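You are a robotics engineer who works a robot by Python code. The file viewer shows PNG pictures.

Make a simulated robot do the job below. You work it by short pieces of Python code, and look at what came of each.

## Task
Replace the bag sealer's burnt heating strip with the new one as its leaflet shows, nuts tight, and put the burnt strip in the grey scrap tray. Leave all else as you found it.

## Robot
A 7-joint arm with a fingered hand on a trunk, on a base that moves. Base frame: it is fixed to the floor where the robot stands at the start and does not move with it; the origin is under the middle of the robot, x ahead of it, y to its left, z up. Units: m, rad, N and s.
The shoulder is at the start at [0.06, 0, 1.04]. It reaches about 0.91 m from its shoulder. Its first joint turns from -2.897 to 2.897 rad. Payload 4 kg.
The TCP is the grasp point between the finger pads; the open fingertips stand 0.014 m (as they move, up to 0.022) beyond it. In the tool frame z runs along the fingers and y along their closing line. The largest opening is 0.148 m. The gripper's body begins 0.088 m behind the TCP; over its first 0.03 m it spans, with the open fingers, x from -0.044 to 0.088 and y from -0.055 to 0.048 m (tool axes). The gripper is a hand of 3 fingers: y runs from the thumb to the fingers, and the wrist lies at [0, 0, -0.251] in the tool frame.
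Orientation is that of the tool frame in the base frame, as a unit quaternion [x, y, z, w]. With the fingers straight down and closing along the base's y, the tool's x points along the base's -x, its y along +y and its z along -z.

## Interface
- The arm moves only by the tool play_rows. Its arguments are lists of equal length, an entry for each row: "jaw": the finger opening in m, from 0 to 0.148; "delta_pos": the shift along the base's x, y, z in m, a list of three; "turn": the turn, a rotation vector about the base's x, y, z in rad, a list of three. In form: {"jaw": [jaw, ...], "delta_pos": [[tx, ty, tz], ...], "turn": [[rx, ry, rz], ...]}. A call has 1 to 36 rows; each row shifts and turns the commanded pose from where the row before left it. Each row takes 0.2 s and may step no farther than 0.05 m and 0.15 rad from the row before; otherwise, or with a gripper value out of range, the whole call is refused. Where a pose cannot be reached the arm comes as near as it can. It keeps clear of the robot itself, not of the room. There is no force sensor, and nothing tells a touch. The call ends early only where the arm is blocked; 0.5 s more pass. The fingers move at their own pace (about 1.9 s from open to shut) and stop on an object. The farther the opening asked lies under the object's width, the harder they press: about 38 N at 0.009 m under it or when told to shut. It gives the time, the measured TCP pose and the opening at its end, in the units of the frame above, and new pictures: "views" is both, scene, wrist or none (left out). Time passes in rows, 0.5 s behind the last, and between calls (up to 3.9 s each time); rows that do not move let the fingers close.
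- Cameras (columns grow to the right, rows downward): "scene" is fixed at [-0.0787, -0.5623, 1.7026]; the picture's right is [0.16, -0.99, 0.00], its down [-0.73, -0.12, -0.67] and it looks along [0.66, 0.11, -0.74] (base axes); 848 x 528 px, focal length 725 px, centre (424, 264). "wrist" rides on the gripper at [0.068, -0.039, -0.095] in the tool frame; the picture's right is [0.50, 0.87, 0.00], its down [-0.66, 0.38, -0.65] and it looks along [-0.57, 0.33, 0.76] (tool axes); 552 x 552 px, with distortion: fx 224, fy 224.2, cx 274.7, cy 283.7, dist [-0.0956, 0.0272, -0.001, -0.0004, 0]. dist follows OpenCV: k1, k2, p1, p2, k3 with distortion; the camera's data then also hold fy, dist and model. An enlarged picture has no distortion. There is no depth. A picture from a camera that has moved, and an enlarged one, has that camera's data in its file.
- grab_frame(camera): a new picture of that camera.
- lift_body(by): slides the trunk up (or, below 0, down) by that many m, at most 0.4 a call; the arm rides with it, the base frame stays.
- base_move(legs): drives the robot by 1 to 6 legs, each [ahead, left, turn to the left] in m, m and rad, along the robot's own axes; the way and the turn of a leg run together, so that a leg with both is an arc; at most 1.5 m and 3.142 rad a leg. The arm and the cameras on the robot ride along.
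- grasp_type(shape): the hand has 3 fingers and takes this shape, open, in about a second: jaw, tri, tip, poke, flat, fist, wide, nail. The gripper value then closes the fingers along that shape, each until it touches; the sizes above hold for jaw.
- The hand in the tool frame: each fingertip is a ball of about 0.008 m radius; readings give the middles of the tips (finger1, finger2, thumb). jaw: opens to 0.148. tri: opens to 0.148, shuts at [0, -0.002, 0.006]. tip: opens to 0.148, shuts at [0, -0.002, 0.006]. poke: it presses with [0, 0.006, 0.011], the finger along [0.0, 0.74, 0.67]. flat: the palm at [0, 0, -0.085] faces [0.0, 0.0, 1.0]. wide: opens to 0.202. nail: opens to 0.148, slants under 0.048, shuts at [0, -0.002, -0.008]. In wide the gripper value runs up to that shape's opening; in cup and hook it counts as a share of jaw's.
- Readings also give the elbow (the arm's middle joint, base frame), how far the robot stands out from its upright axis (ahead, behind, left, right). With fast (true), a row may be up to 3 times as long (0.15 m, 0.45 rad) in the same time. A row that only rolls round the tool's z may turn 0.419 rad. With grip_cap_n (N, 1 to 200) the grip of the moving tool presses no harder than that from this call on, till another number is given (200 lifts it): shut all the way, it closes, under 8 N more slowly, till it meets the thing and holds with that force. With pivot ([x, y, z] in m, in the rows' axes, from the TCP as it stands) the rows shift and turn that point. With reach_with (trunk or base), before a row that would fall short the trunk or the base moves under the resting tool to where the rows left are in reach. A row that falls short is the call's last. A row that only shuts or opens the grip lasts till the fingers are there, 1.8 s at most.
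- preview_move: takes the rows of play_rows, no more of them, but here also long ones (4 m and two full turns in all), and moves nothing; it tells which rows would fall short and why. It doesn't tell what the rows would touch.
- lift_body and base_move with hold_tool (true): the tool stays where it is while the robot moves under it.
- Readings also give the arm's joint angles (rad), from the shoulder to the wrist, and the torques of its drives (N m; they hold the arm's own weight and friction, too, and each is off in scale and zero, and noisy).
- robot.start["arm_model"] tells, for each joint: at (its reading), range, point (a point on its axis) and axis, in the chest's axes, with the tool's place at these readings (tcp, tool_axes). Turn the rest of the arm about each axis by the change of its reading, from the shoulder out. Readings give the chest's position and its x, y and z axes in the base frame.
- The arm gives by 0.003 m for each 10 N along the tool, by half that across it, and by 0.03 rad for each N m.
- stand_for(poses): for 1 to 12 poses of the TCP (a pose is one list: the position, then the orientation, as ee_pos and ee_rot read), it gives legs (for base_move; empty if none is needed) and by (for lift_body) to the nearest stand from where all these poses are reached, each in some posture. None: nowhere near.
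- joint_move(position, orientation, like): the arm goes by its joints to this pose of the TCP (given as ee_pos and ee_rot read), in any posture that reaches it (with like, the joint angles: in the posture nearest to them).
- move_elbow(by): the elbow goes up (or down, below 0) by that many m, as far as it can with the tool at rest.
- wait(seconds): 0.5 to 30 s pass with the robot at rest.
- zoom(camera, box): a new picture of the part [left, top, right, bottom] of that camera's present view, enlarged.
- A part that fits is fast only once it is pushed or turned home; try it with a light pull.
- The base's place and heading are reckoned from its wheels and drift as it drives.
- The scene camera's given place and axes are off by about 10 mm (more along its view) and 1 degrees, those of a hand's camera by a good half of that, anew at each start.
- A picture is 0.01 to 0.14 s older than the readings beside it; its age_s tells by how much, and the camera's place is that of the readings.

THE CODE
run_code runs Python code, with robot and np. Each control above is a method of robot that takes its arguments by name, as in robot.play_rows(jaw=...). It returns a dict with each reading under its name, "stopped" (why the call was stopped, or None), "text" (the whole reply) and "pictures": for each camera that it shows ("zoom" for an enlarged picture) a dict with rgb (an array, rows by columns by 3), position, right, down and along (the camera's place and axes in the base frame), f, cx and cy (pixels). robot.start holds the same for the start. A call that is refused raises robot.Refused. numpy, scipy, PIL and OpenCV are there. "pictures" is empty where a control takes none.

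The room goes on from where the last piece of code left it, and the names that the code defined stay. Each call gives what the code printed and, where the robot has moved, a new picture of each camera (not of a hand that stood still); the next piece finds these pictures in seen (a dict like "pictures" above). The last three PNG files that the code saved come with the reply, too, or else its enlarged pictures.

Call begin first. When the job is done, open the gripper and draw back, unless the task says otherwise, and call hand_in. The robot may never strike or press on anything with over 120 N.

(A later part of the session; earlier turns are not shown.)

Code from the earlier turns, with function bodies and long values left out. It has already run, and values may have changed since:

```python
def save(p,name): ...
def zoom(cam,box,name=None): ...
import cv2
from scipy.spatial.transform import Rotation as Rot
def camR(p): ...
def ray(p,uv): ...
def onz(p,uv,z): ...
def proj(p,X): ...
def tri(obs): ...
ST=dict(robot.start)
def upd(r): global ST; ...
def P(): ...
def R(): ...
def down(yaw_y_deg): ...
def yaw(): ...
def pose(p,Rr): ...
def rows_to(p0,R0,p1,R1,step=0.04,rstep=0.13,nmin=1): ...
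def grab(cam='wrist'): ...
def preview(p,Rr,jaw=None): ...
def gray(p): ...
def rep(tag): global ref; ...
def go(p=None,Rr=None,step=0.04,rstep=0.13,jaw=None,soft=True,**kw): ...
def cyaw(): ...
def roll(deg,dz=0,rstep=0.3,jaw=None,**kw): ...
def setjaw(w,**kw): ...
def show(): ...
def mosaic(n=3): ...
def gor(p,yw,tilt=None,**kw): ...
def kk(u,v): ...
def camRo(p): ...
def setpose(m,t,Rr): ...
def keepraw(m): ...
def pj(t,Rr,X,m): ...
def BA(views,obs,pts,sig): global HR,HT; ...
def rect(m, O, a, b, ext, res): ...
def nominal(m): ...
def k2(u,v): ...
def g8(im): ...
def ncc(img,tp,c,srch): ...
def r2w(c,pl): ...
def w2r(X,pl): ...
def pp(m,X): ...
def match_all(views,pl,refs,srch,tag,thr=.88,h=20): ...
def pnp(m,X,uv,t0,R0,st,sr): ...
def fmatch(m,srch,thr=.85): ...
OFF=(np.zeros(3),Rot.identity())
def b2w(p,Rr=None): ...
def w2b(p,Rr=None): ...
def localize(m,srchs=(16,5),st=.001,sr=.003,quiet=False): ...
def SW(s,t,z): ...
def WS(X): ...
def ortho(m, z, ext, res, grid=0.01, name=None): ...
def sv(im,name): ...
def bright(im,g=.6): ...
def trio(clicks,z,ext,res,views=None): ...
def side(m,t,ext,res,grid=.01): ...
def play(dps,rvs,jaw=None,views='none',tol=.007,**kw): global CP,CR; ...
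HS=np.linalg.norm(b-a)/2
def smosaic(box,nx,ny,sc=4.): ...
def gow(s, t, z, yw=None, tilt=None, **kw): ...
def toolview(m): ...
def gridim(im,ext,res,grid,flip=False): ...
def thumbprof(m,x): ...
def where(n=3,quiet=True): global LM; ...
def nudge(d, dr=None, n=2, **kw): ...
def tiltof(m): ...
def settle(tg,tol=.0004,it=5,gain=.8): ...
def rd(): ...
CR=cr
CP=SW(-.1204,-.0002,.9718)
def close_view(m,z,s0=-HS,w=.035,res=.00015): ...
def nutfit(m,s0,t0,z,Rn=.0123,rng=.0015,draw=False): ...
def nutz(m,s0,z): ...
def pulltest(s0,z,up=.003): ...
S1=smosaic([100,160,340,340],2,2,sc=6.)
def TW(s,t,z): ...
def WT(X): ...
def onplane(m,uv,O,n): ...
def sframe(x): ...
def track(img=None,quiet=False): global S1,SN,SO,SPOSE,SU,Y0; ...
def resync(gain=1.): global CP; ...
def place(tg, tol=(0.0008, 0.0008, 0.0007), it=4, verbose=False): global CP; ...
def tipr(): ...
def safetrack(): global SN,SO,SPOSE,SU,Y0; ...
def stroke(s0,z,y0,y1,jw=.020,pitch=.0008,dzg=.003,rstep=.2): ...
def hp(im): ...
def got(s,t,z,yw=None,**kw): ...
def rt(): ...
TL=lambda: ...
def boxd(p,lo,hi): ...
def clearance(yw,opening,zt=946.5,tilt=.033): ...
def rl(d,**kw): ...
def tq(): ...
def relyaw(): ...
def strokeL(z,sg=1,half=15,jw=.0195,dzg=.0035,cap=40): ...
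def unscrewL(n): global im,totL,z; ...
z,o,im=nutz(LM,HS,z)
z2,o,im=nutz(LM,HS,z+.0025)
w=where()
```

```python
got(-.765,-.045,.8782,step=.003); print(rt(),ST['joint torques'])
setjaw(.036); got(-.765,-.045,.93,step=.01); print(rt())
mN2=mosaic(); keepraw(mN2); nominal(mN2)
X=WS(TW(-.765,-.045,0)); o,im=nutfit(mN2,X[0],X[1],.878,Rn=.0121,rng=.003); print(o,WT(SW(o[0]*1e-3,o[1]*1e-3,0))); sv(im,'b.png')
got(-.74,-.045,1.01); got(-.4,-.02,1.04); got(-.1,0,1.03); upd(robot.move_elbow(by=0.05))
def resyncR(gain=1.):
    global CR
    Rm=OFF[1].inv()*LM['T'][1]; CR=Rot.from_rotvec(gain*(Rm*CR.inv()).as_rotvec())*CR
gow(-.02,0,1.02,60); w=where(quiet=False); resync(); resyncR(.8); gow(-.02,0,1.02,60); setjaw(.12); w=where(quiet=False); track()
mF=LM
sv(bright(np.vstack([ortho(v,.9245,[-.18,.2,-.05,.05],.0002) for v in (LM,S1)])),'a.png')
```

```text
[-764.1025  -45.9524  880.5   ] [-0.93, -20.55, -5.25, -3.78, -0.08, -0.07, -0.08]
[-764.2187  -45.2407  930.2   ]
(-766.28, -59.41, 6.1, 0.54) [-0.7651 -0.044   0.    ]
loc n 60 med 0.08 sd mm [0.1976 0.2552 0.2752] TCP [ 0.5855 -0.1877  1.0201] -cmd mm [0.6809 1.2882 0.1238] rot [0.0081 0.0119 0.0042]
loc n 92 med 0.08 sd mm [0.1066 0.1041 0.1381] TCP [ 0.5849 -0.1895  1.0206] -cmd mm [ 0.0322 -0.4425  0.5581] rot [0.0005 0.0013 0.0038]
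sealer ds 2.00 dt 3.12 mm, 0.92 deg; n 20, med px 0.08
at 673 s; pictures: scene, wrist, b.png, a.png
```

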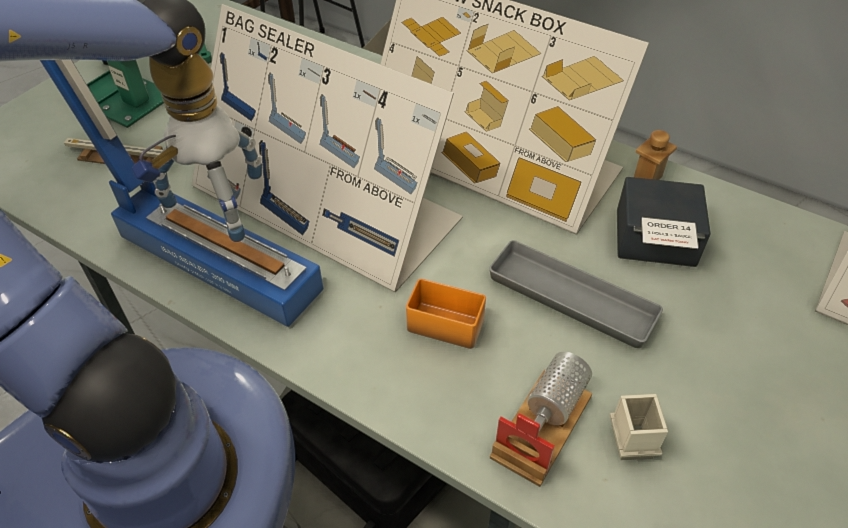

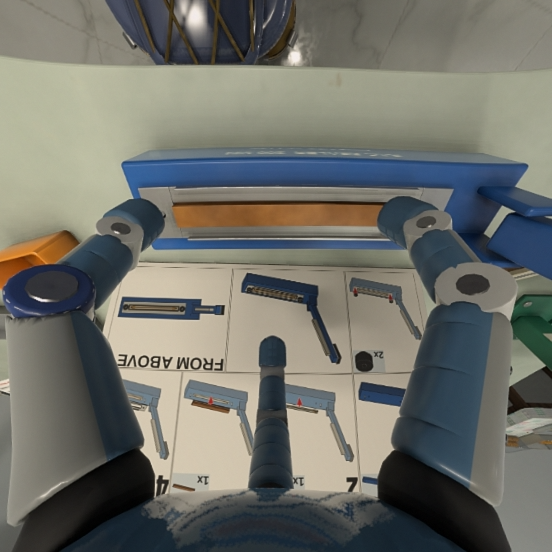

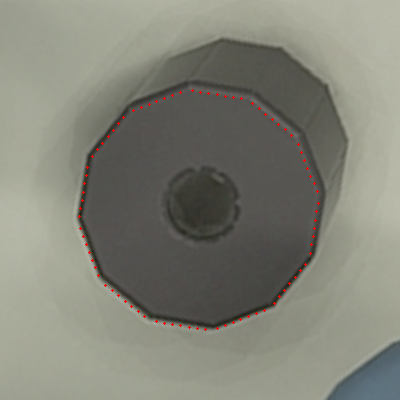

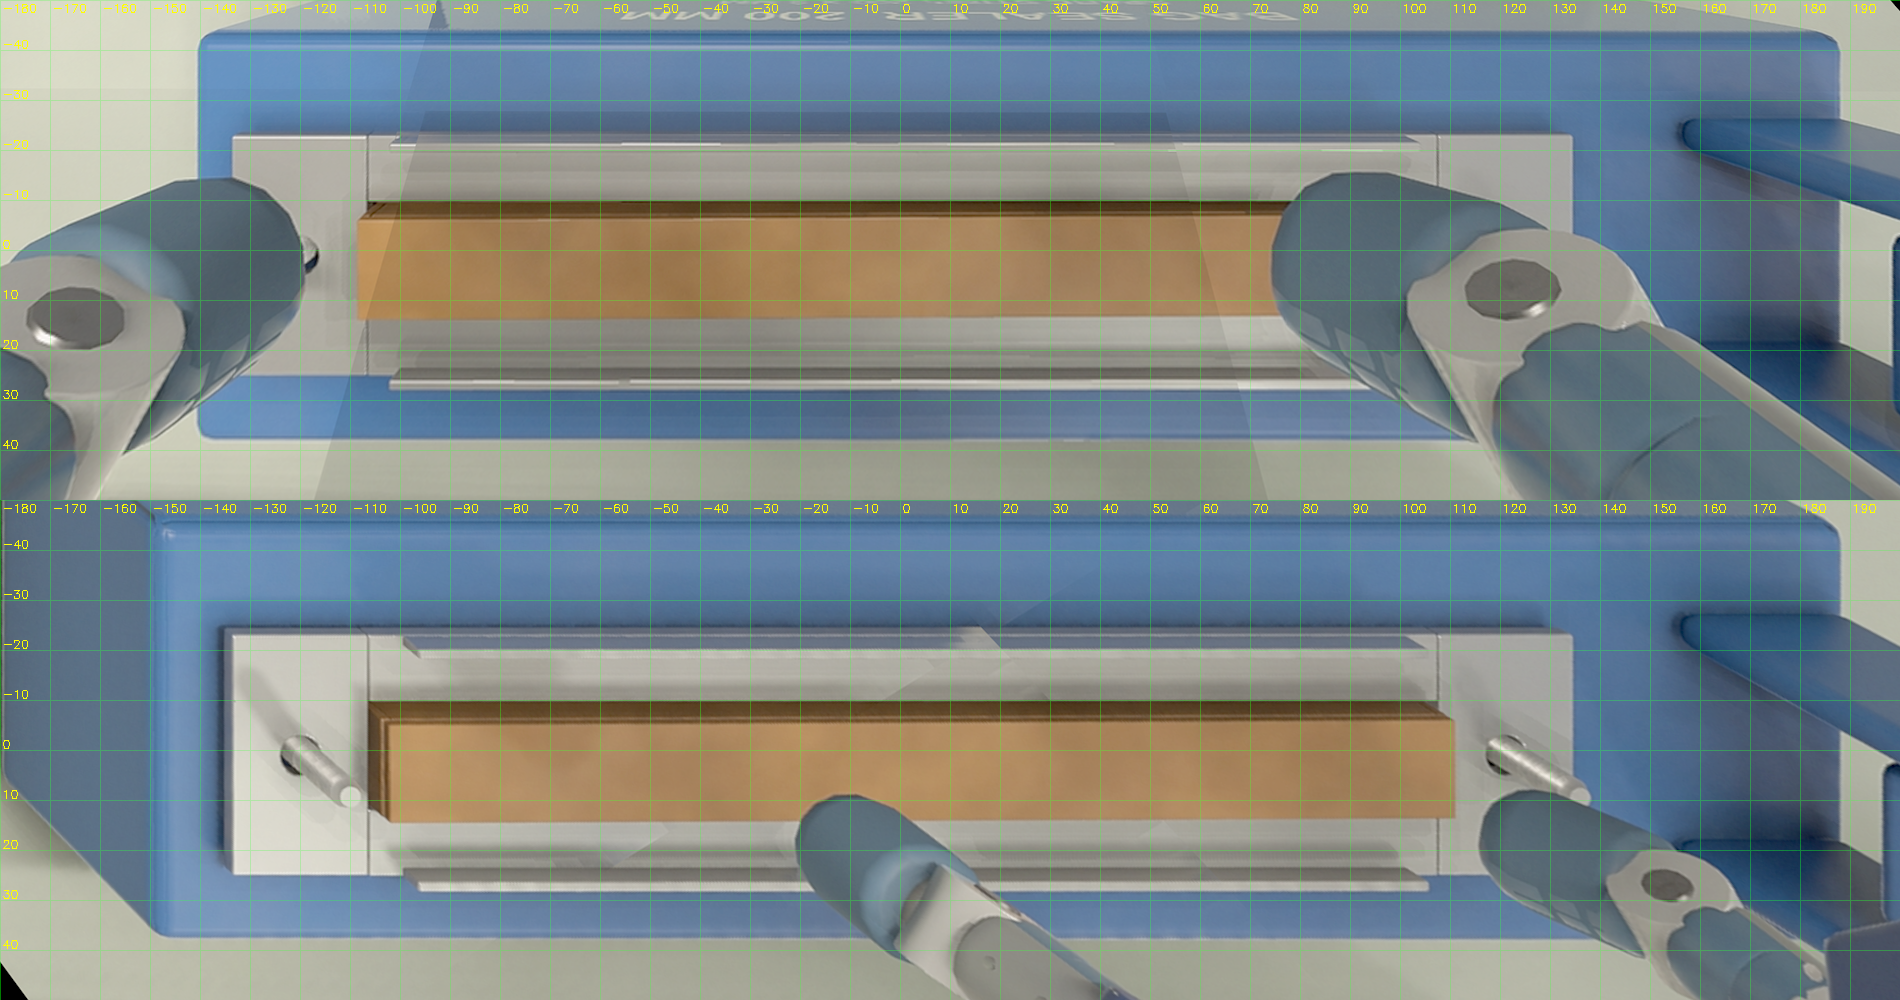

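```python
setjaw(.085); gow(0,.0115,.97,0); w=place([0,.0115,.97],it=2); print(w*1e3,tiltof(LM),ST['fingertips'])
gow(0,.0115,.941,step=.006); w=place([0,.0115,.940],it=3); print(w*1e3,tiltof(LM),ST['joint torques'])
nudge([0,0,.9352-w[2]],n=3); w=where(); print(w*1e3,ST['joint torques'],ST['fingertips'])
zoom('scene',[150,170,300,290],'a.png')
```

```text
[  0.4201  11.548  970.0076] (array([-0.0021, -0.0016]), np.float64(0.14386289815213615)) [[0.044, 0.0252, 0.0059], [-0.0429, 0.0246, 0.0059], [-0.0007, -0.0508, 0.0061]]
[  0.1497  11.8189 939.9125] (array([-0.0023, -0.0026]), np.float64(0.14922023118583638)) [-0.74, -12.16, -6.53, -2.65, -0.04, -0.07, -0.05]
[ -0.8453  11.9512 935.4013] [-0.97, -12.75, -6.24, -2.87, 0.0, -0.07, -0.07] [[0.044, 0.0252, 0.0059], [-0.0429, 0.0246, 0.0059], [-0.0007, -0.0508, 0.0061]]
at 680 s; pictures: scene, wrist, a.png
```

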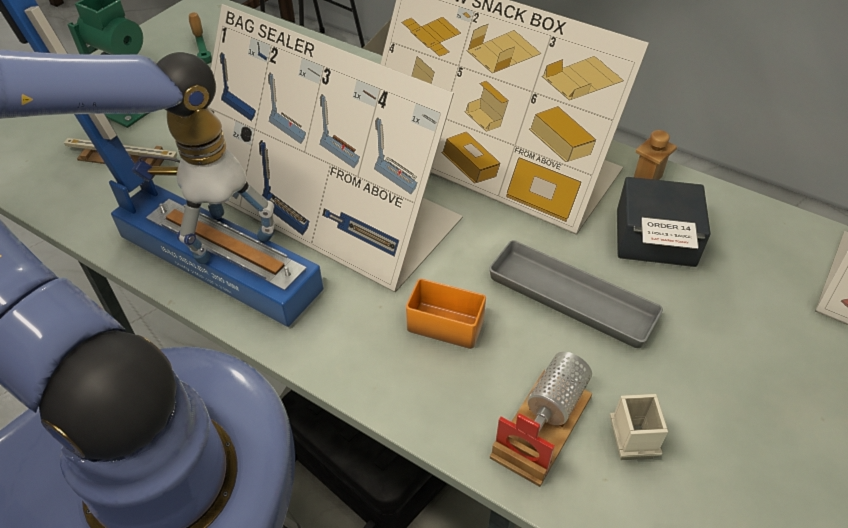

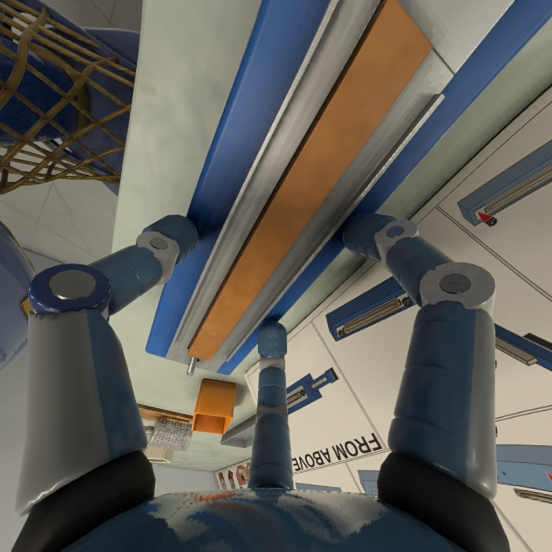

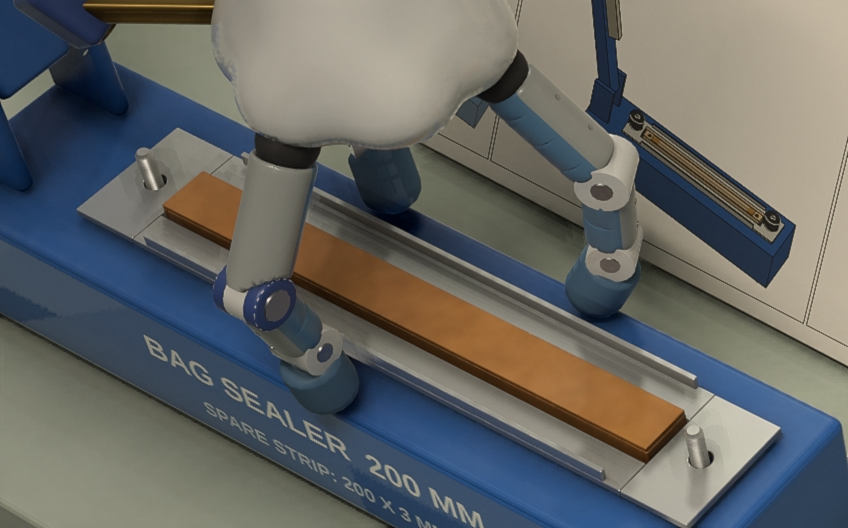

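```python
nudge([0,0,-.0007]); w=where(); print(w*1e3,ST['joint torques'])
setjaw(.061,grip_cap_n=10); w=where(); print(w*1e3,ST['grip_width'],ST['fingertips'],ST['joint torques']); mG=LM
nudge([0,0,.003],n=3); w=where(); print(w*1e3,ST['grip_width'],ST['fingertips'],ST['joint torques'])
zoom('scene',[150,170,300,290],'a.png')
```

```text
[ -0.7953  11.769  935.4216] [-0.33, -12.18, -6.46, -3.04, -0.05, 0.0, -0.03]
[ -0.91    11.9639 936.8072] 0.0587 [[0.024, 0.018, 0.0045], [-0.024, 0.0181, 0.0026], [0.0002, -0.0407, 0.005]] [-0.85, -11.53, -5.21, -2.28, -0.14, 0.11, -0.01]
[ -0.9446  11.6205 938.6486] 0.061 [[0.0303, 0.0203, 0.0067], [-0.0302, 0.0198, 0.0049], [0.0007, -0.0405, 0.0061]] [-0.4, -11.65, -6.04, -3.08, -0.1, -0.03, -0.05]
at 683 s; pictures: scene, wrist, a.png
```

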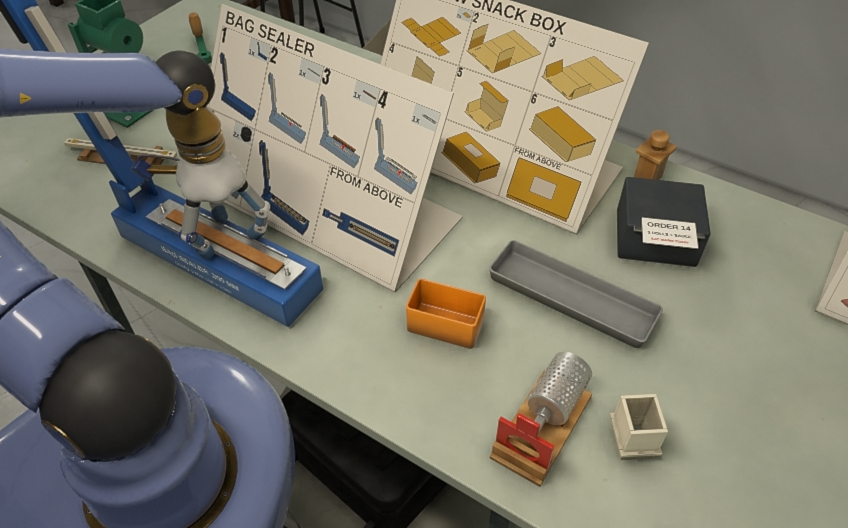

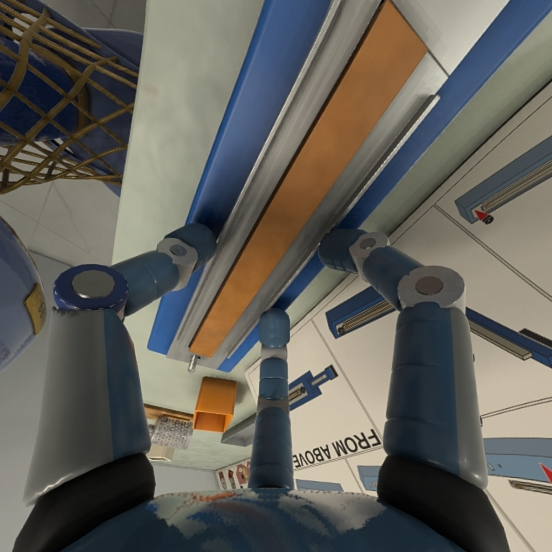

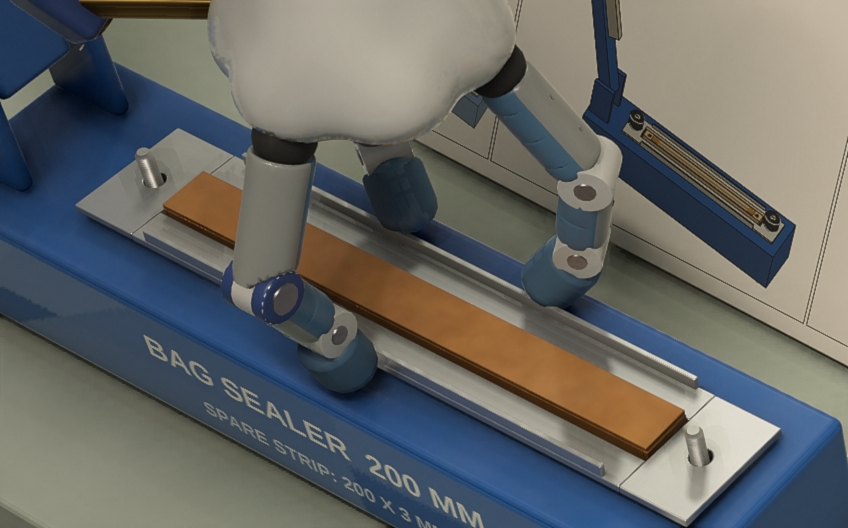

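```python
setjaw(.085); gow(0,.0115,.975,step=.01); upd(robot.grasp_type(shape='jaw')); setjaw(.08); print(ST['fingertips'])
w=place([0,.0115,.975],it=1); safetrack()
gow(0,.0115,.94,step=.006); w=place([0,.0115,.938],it=3); print(w*1e3,ST['joint torques'])
for i in range(5):
    nudge([0,0,-.0012]); w=where(); print(np.round(w*1e3,2),'cmd %.1f'%(CP[2]*1e3),ST['joint torques'],ST['fingertips'])
    if w[2]-CP[2]>.0016: break
zoom('scene',[150,170,300,290],'a.png')
```

```text
[[0.0405, 0.0237, 0.0061], [-0.0405, 0.0242, 0.0065], [-0.0006, -0.0478, 0.0066]]
[ -0.0289  12.8464 938.2219] [-0.39, -12.38, -6.21, -3.08, -0.09, 0.04, -0.04]
[ -0.03  12.53 936.84] cmd 937.1 [-0.23, -12.05, -6.23, -3.25, -0.12, 0.06, -0.03] [[0.042, 0.0236, 0.0063], [-0.0416, 0.0247, 0.0064], [-0.0006, -0.0478, 0.0066]]
[ -0.73  13.02 936.53] cmd 935.9 [-0.46, -12.36, -6.29, -2.9, -0.08, -0.01, -0.05] [[0.042, 0.0236, 0.0063], [-0.0416, 0.0247, 0.0064], [-0.0006, -0.0478, 0.0066]]
[ -0.4   13.01 935.09] cmd 934.7 [-0.51, -12.23, -6.31, -2.7, -0.01, -0.06, -0.05] [[0.042, 0.0236, 0.0063], [-0.0416, 0.0247, 0.0064], [-0.0006, -0.0478, 0.0066]]
[ -0.7   12.23 934.61] cmd 933.5 [-0.47, -11.96, -5.55, -2.29, -0.12, -0.03, -0.08] [[0.042, 0.0236, 0.0063], [-0.0416, 0.0247, 0.0064], [-0.0006, -0.0478, 0.0066]]
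[ -0.82  12.19 934.34] cmd 932.3 [-0.95, -11.53, -4.89, -1.79, -0.08, 0.01, -0.07] [[0.042, 0.0236, 0.0063], [-0.0416, 0.0247, 0.0064], [-0.0006, -0.0478, 0.0066]]
at 694 s; pictures: scene, wrist, a.png
```

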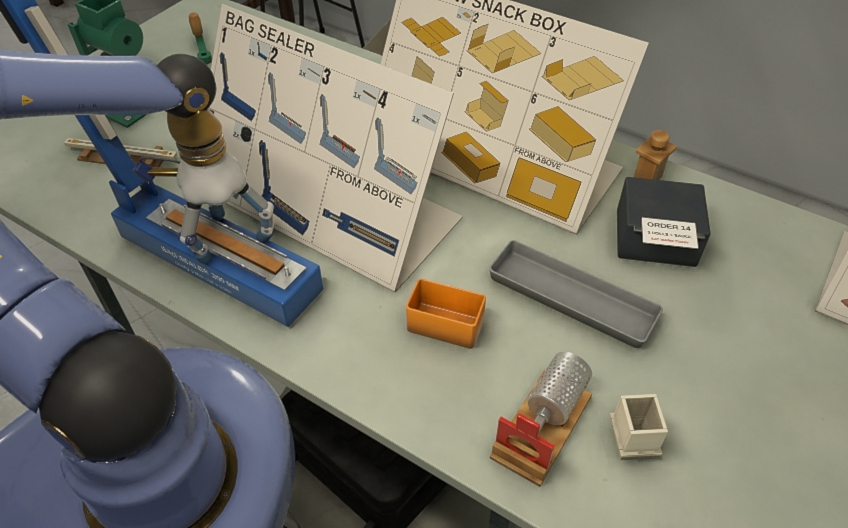

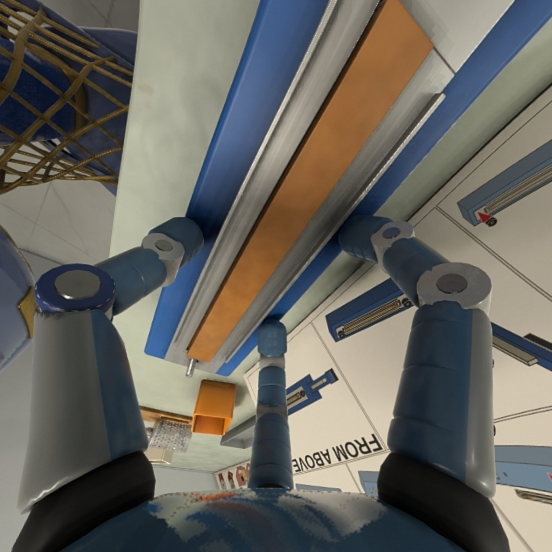

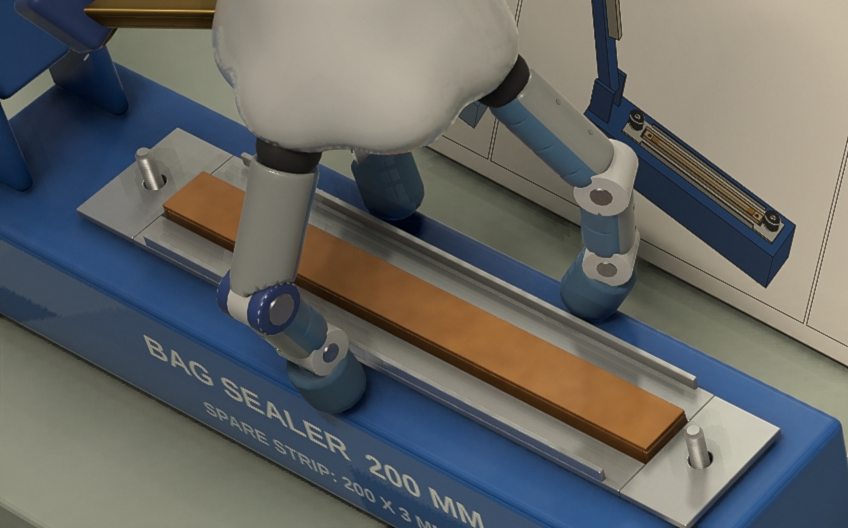

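```python
nudge([0.0005,-.001,.001]); w=where(); print(w*1e3)
setjaw(.063,grip_cap_n=4); w=where(); print(w*1e3,ST['grip_width'],ST['fingertips'],ST['joint torques']); mG=LM
zoom('scene',[150,170,300,290],'b.png')
nudge([0,0,.004],n=4); w=where(); print(w*1e3,ST['grip_width'],ST['fingertips'],ST['joint torques'])
zoom('scene',[150,170,300,290],'a.png')
```

```text
[ -0.7931  12.1742 934.3636]
[ -0.9343  11.7741 933.9548] 0.0653 [[0.0345, 0.0196, 0.004], [-0.0333, 0.0197, 0.0051], [-0.0004, -0.0395, 0.0066]] [-0.89, -11.15, -6.01, -3.14, 0.06, -0.11, 0.01]
[ -0.0145  10.3004 937.3171] 0.0649 [[0.0345, 0.0196, 0.004], [-0.0333, 0.0197, 0.0051], [-0.0004, -0.0395, 0.0066]] [-0.55, -12.36, -6.47, -3.47, 0.05, 0.09, -0.03]
at 697 s; pictures: scene, wrist, b.png, a.png
```

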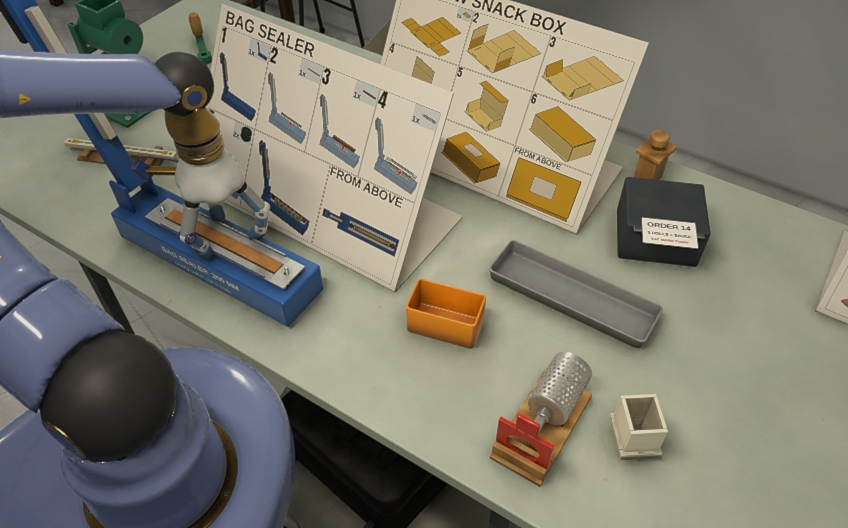

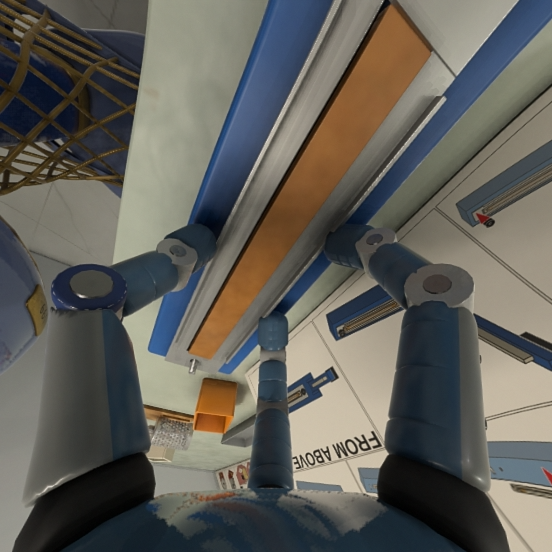

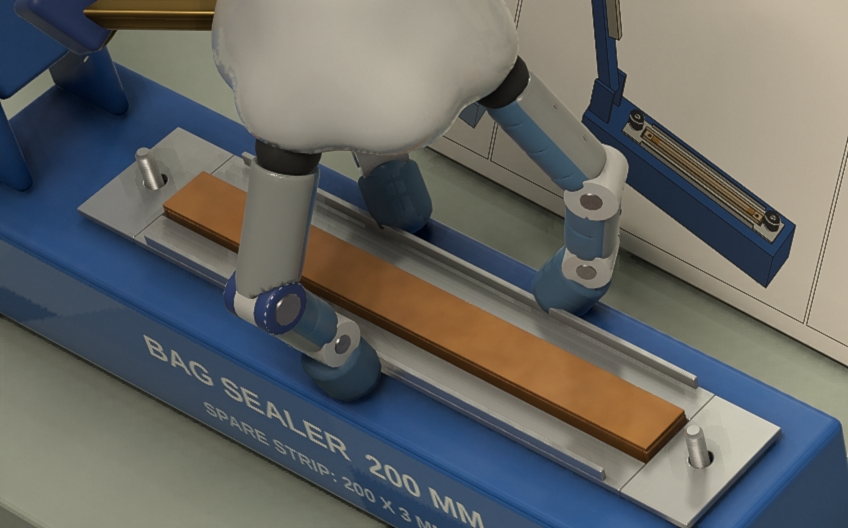

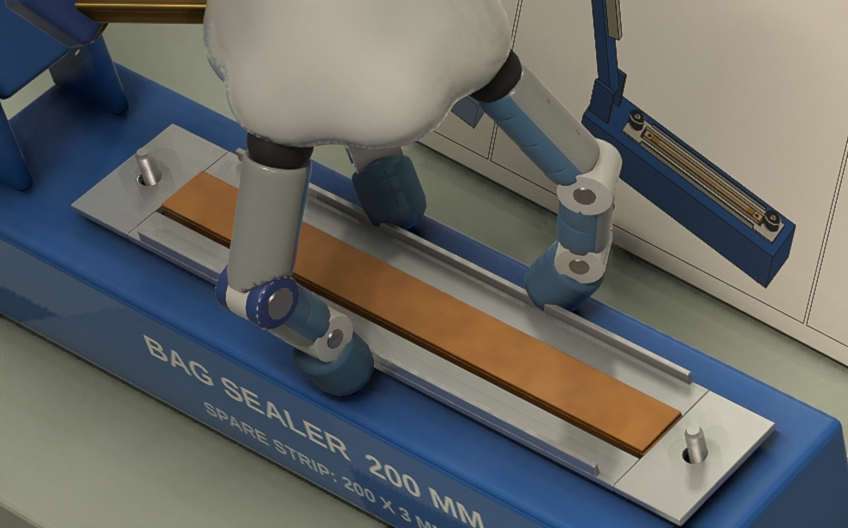

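```python
nudge([-.0004,.0007,.005],n=5); w=where(); print(w*1e3,ST['grip_width'],ST['fingertips'])
zoom('scene',[150,170,300,290],'b.png')
nudge([0,0,.016],n=12); w=where(); print(w*1e3,ST['grip_width'],ST['fingertips']); mH=LM
zoom('scene',[140,160,310,300],'a.png')
```

```text
[ -0.6333  11.4331 942.1191] 0.0644 [[0.0341, 0.0196, 0.0052], [-0.034, 0.0185, 0.006], [-0.0004, -0.0395, 0.0066]]
[  0.3013  12.8994 959.1977] 0.0635 [[0.0315, 0.0194, 0.0055], [-0.0326, 0.0202, 0.0049], [-0.0004, -0.0395, 0.0066]]
at 701 s; pictures: scene, wrist, b.png, a.png
```

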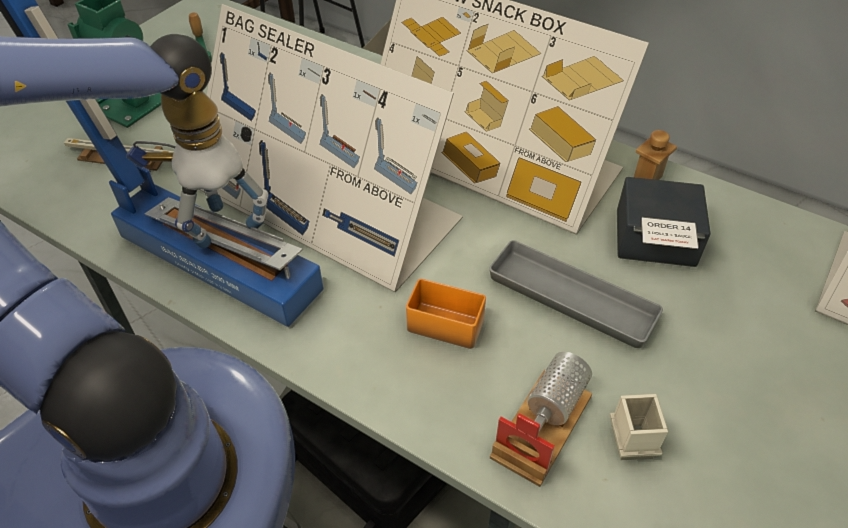

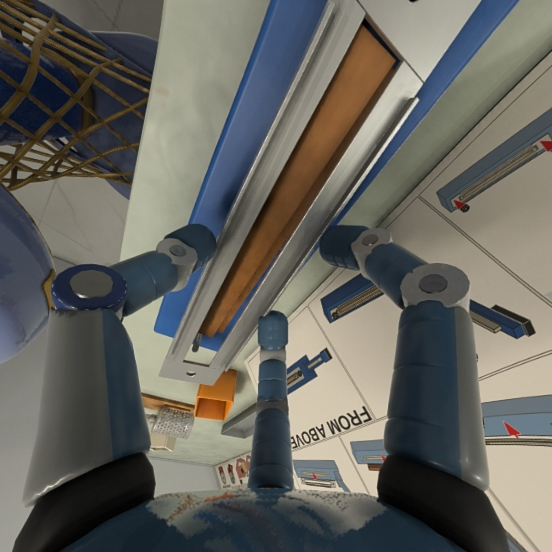

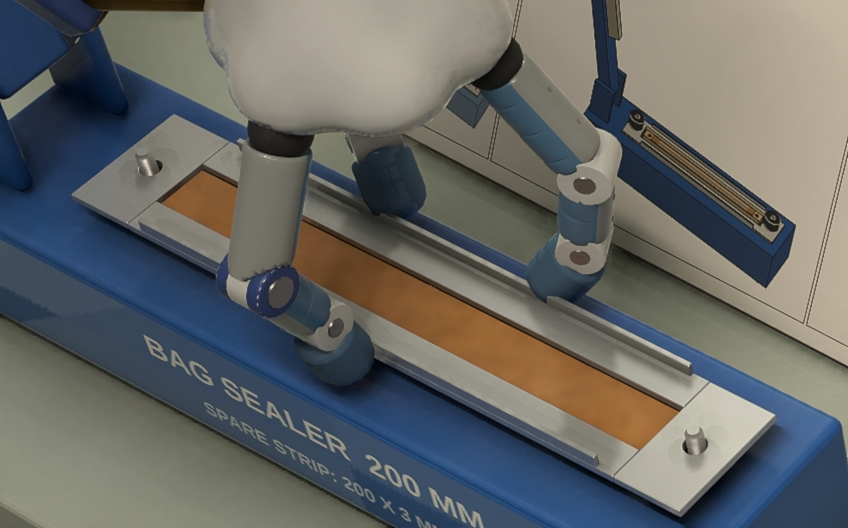

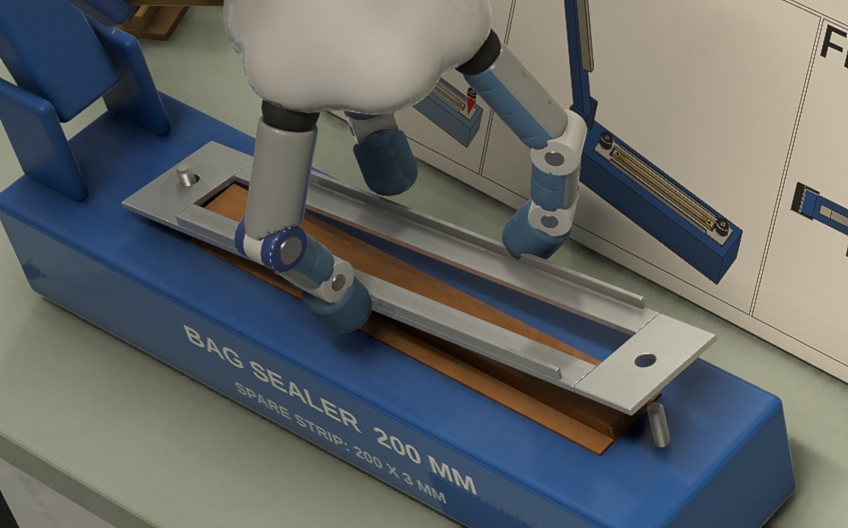

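```python
track()
def both(z,ext,res,vs=None): return bright(np.vstack([ortho(v,z,ext,res) for v in (vs or (LM,S1))]))
sv(both(.96,[-.16,.16,-.04,.04],.00017),'a.png')
sv(cv2.resize(LM['rgb'],(1400,1400),interpolation=cv2.INTER_AREA),'b.png')
zoom('scene',[140,180,200,240],'c.png')
```

```text
sealer ds 1.99 dt 3.11 mm, 0.92 deg; n 22, med px 0.14
at 701 s; pictures: a.png, b.png, c.png
```

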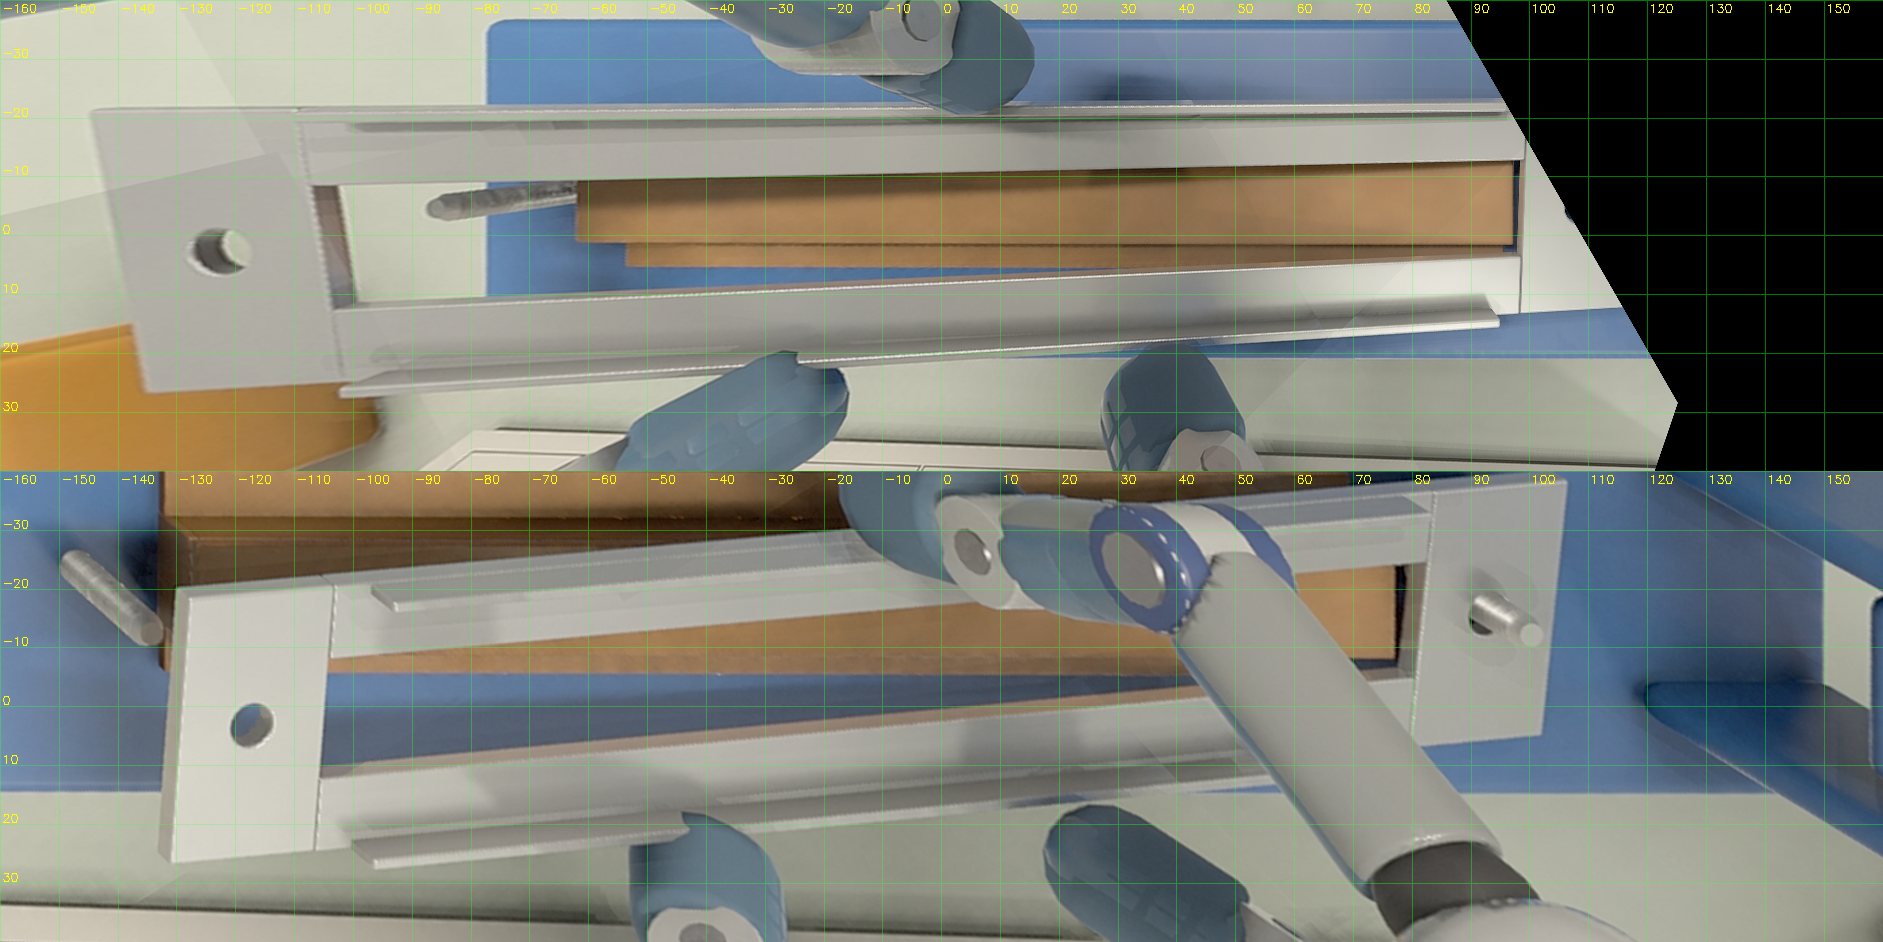

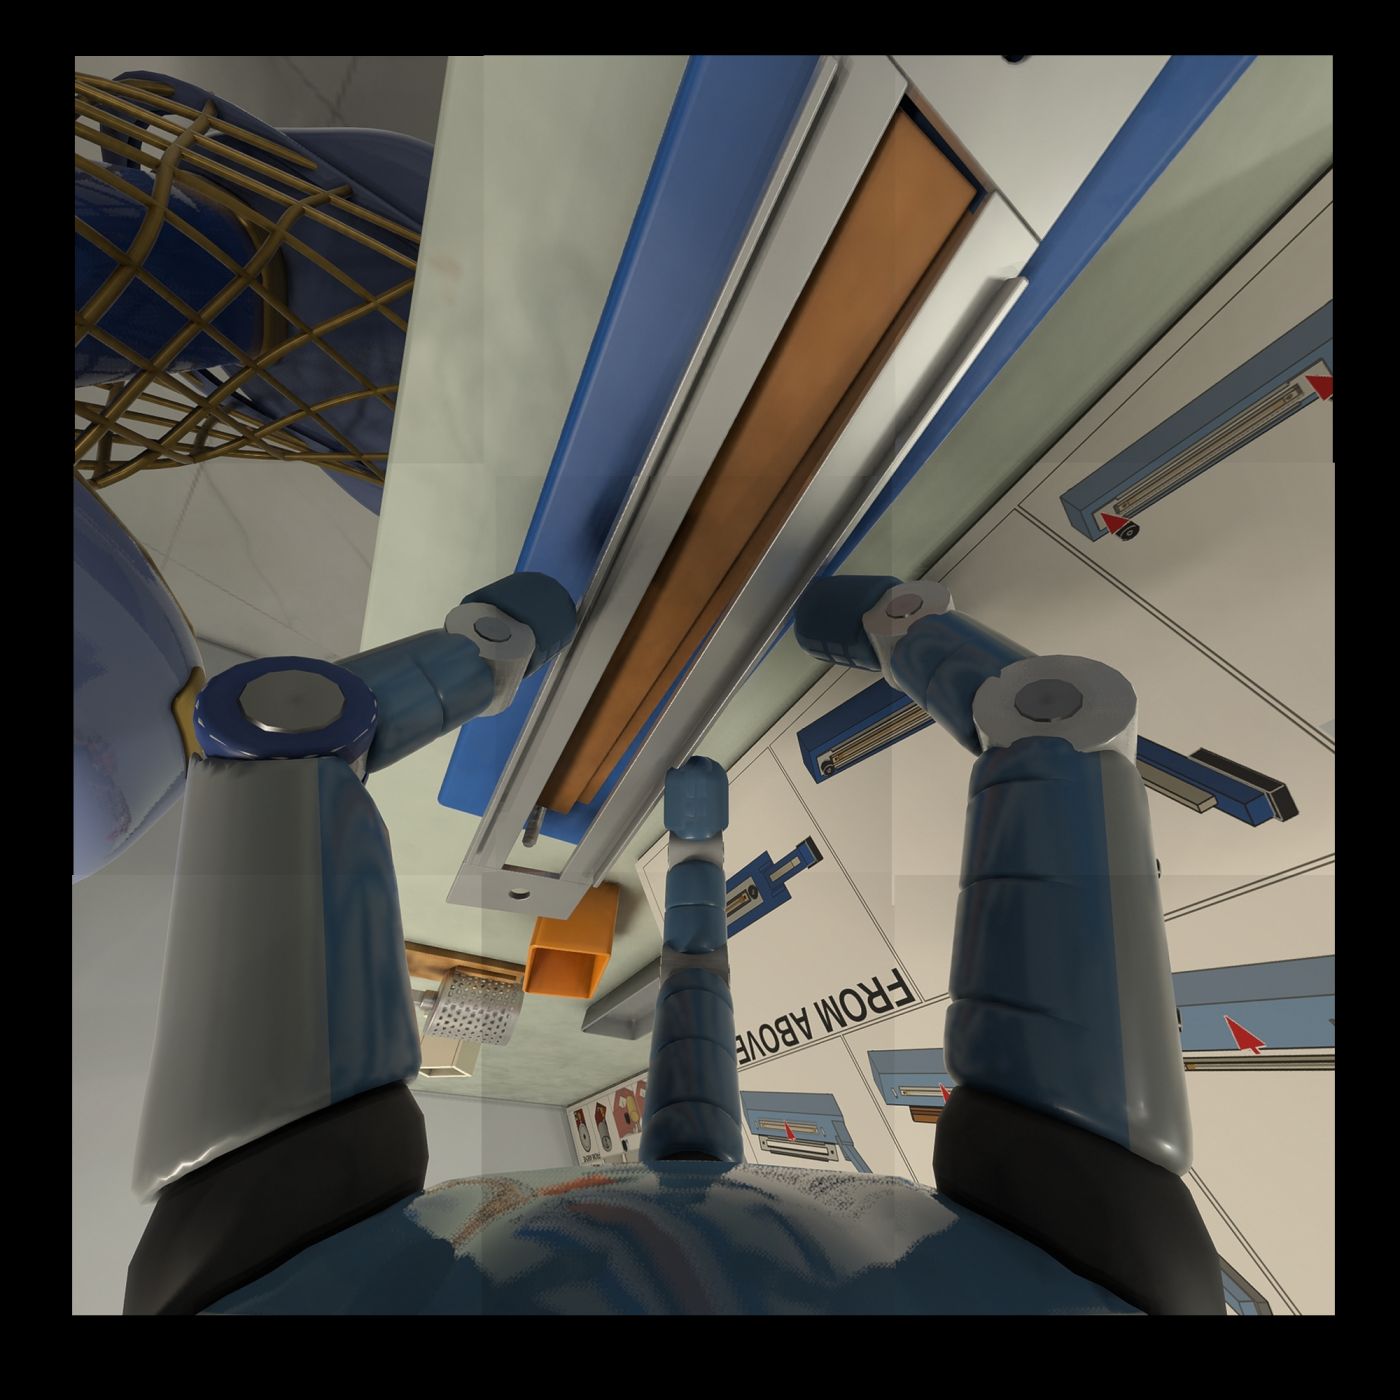

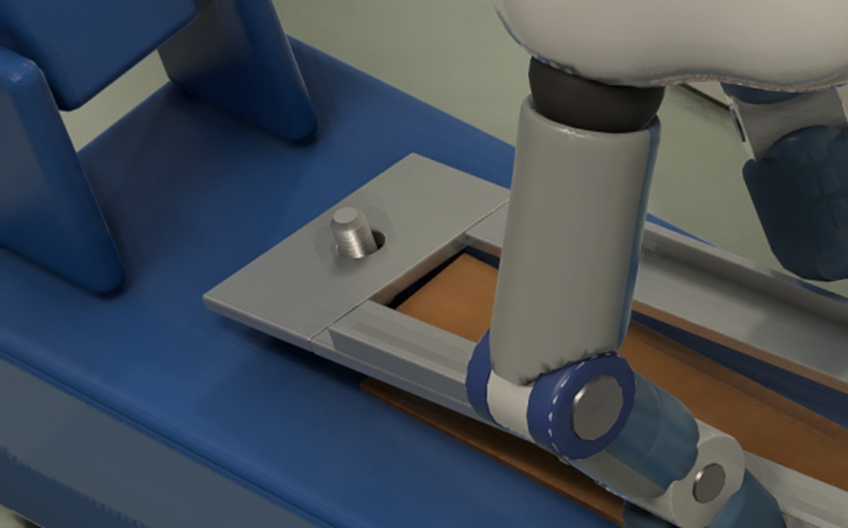

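```python
nudge([0,-.0014,-.008],n=8); w=where(); print(w*1e3,ST['grip_width'],ST['fingertips']); track(quiet=True)
sv(both(.946,[-.16,.16,-.04,.04],.00017),'a.png')
zoom('scene',[140,160,310,300],'b.png')
```

```text
[ -0.2085   9.6491 950.8728] 0.0624 [[0.0338, 0.0192, 0.0053], [-0.035, 0.0206, 0.0057], [0.0005, -0.0386, 0.0054]]
at 704 s; pictures: scene, wrist, a.png, b.png
```

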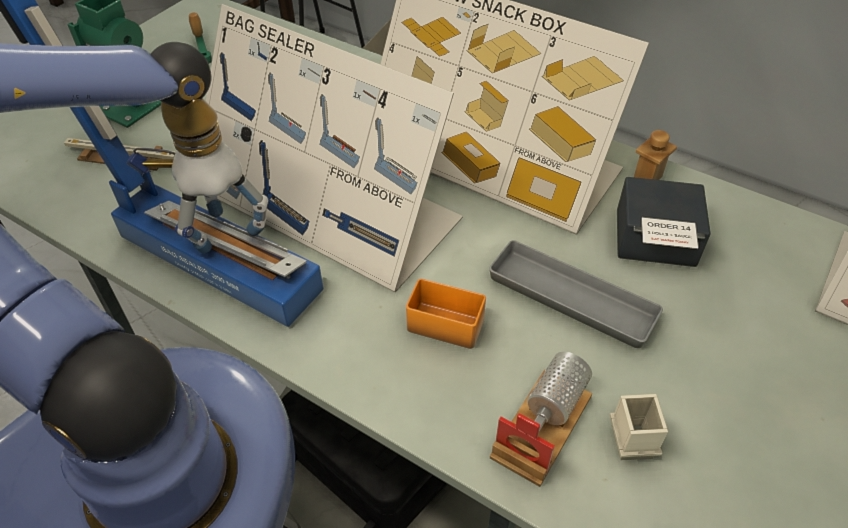

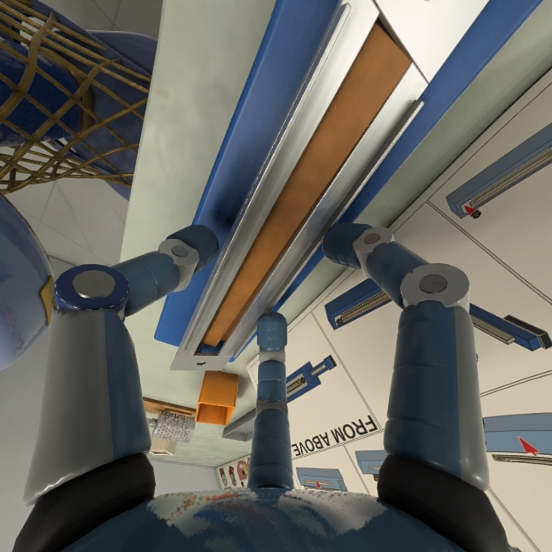

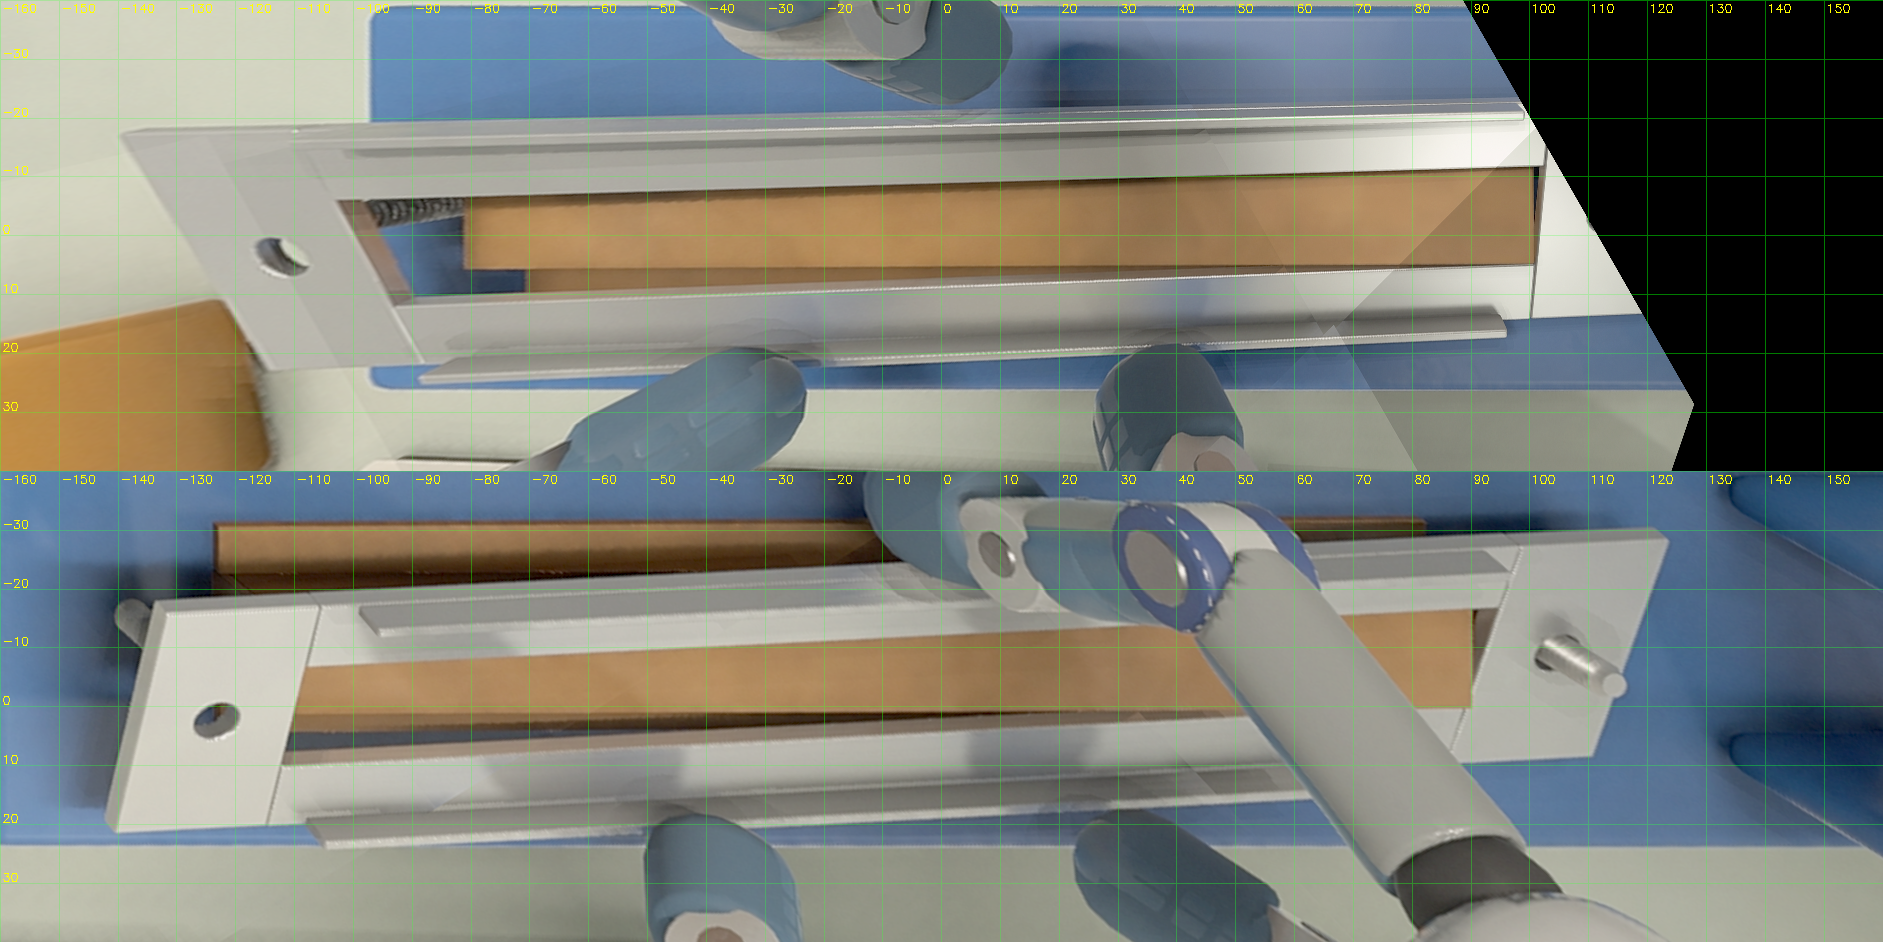

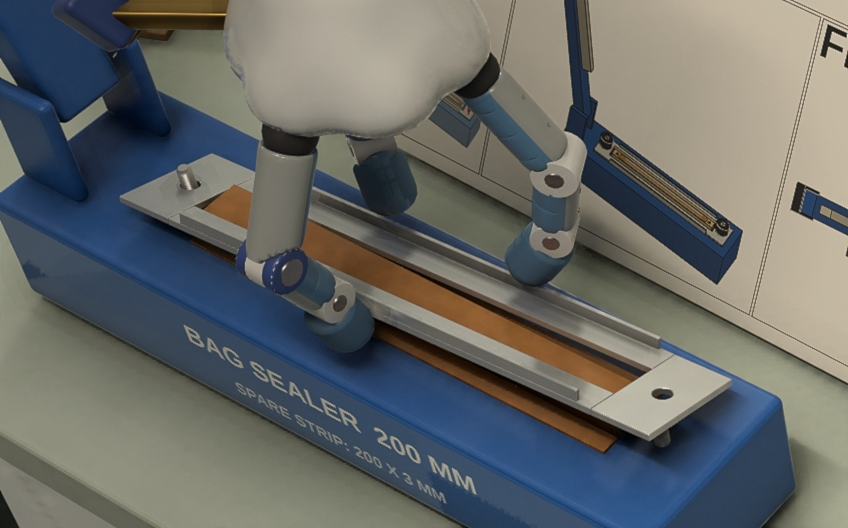

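```python
ext=[-.16,.16,-.04,.04]
for n,c in [('RF',{0:(121,136),1:(167,141)}),('RB',{0:(268,370),1:(117,361)}),('hole',{0:(282,257),1:(217,250)}),('seamLB',{0:(1530,318),1:(1451,290)}),('winLB',{0:(1536,264),1:(1467,237)}),('winLF',{0:(1543,165),1:(1503,136)}),('ribRB',{0:(420,381),1:(326,375)}),('seamRB',{0:(423,363),1:(267,353)})]:
    print(n,*trio(c,.946,ext,.00017,[LM,S1]))
print([WS(LM['T'][0]+LM['T'][1].apply(t))*1e3 for t in ST['fingertips']])
m=LM; e=[-.005,.06,-.02,.045]
sv(bright(np.hstack([gridim(rect(toolview(m),np.array([x,0,0]),np.array([0,-1.,0]),np.array([0,0,-1.]),[.02,.08,-.035,.035],.0001).copy(),[.02,.08,-.035,.035],.0001,.01) for x in (0,.004)])),'a.png')
zoom('scene',[180,205,220,255],'b.png')
```

```text
RF [-133.3913  -17.3878  948.6802] 0.2
RB [-133.4102   28.0196  935.9848] 0.2
hole [-120.1706    5.1298  941.7121] 0.0
seamLB [106.6093  22.6755 925.4001] 0.4
winLB [106.8775  11.2016 928.0251] 0.2
winLF [106.0671 -10.2683 935.1098] 0.2
ribRB [-99.6766  28.346  939.1779] 0.1
seamRB [-106.6282   27.4655  934.6177] 0.1
[array([ 33.647 ,  28.7411, 945.469 ]), array([-35.1494,  30.3394, 945.2334]), array([  0.1802, -28.9625, 945.5165])]
at 704 s; pictures: a.png, b.png
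```

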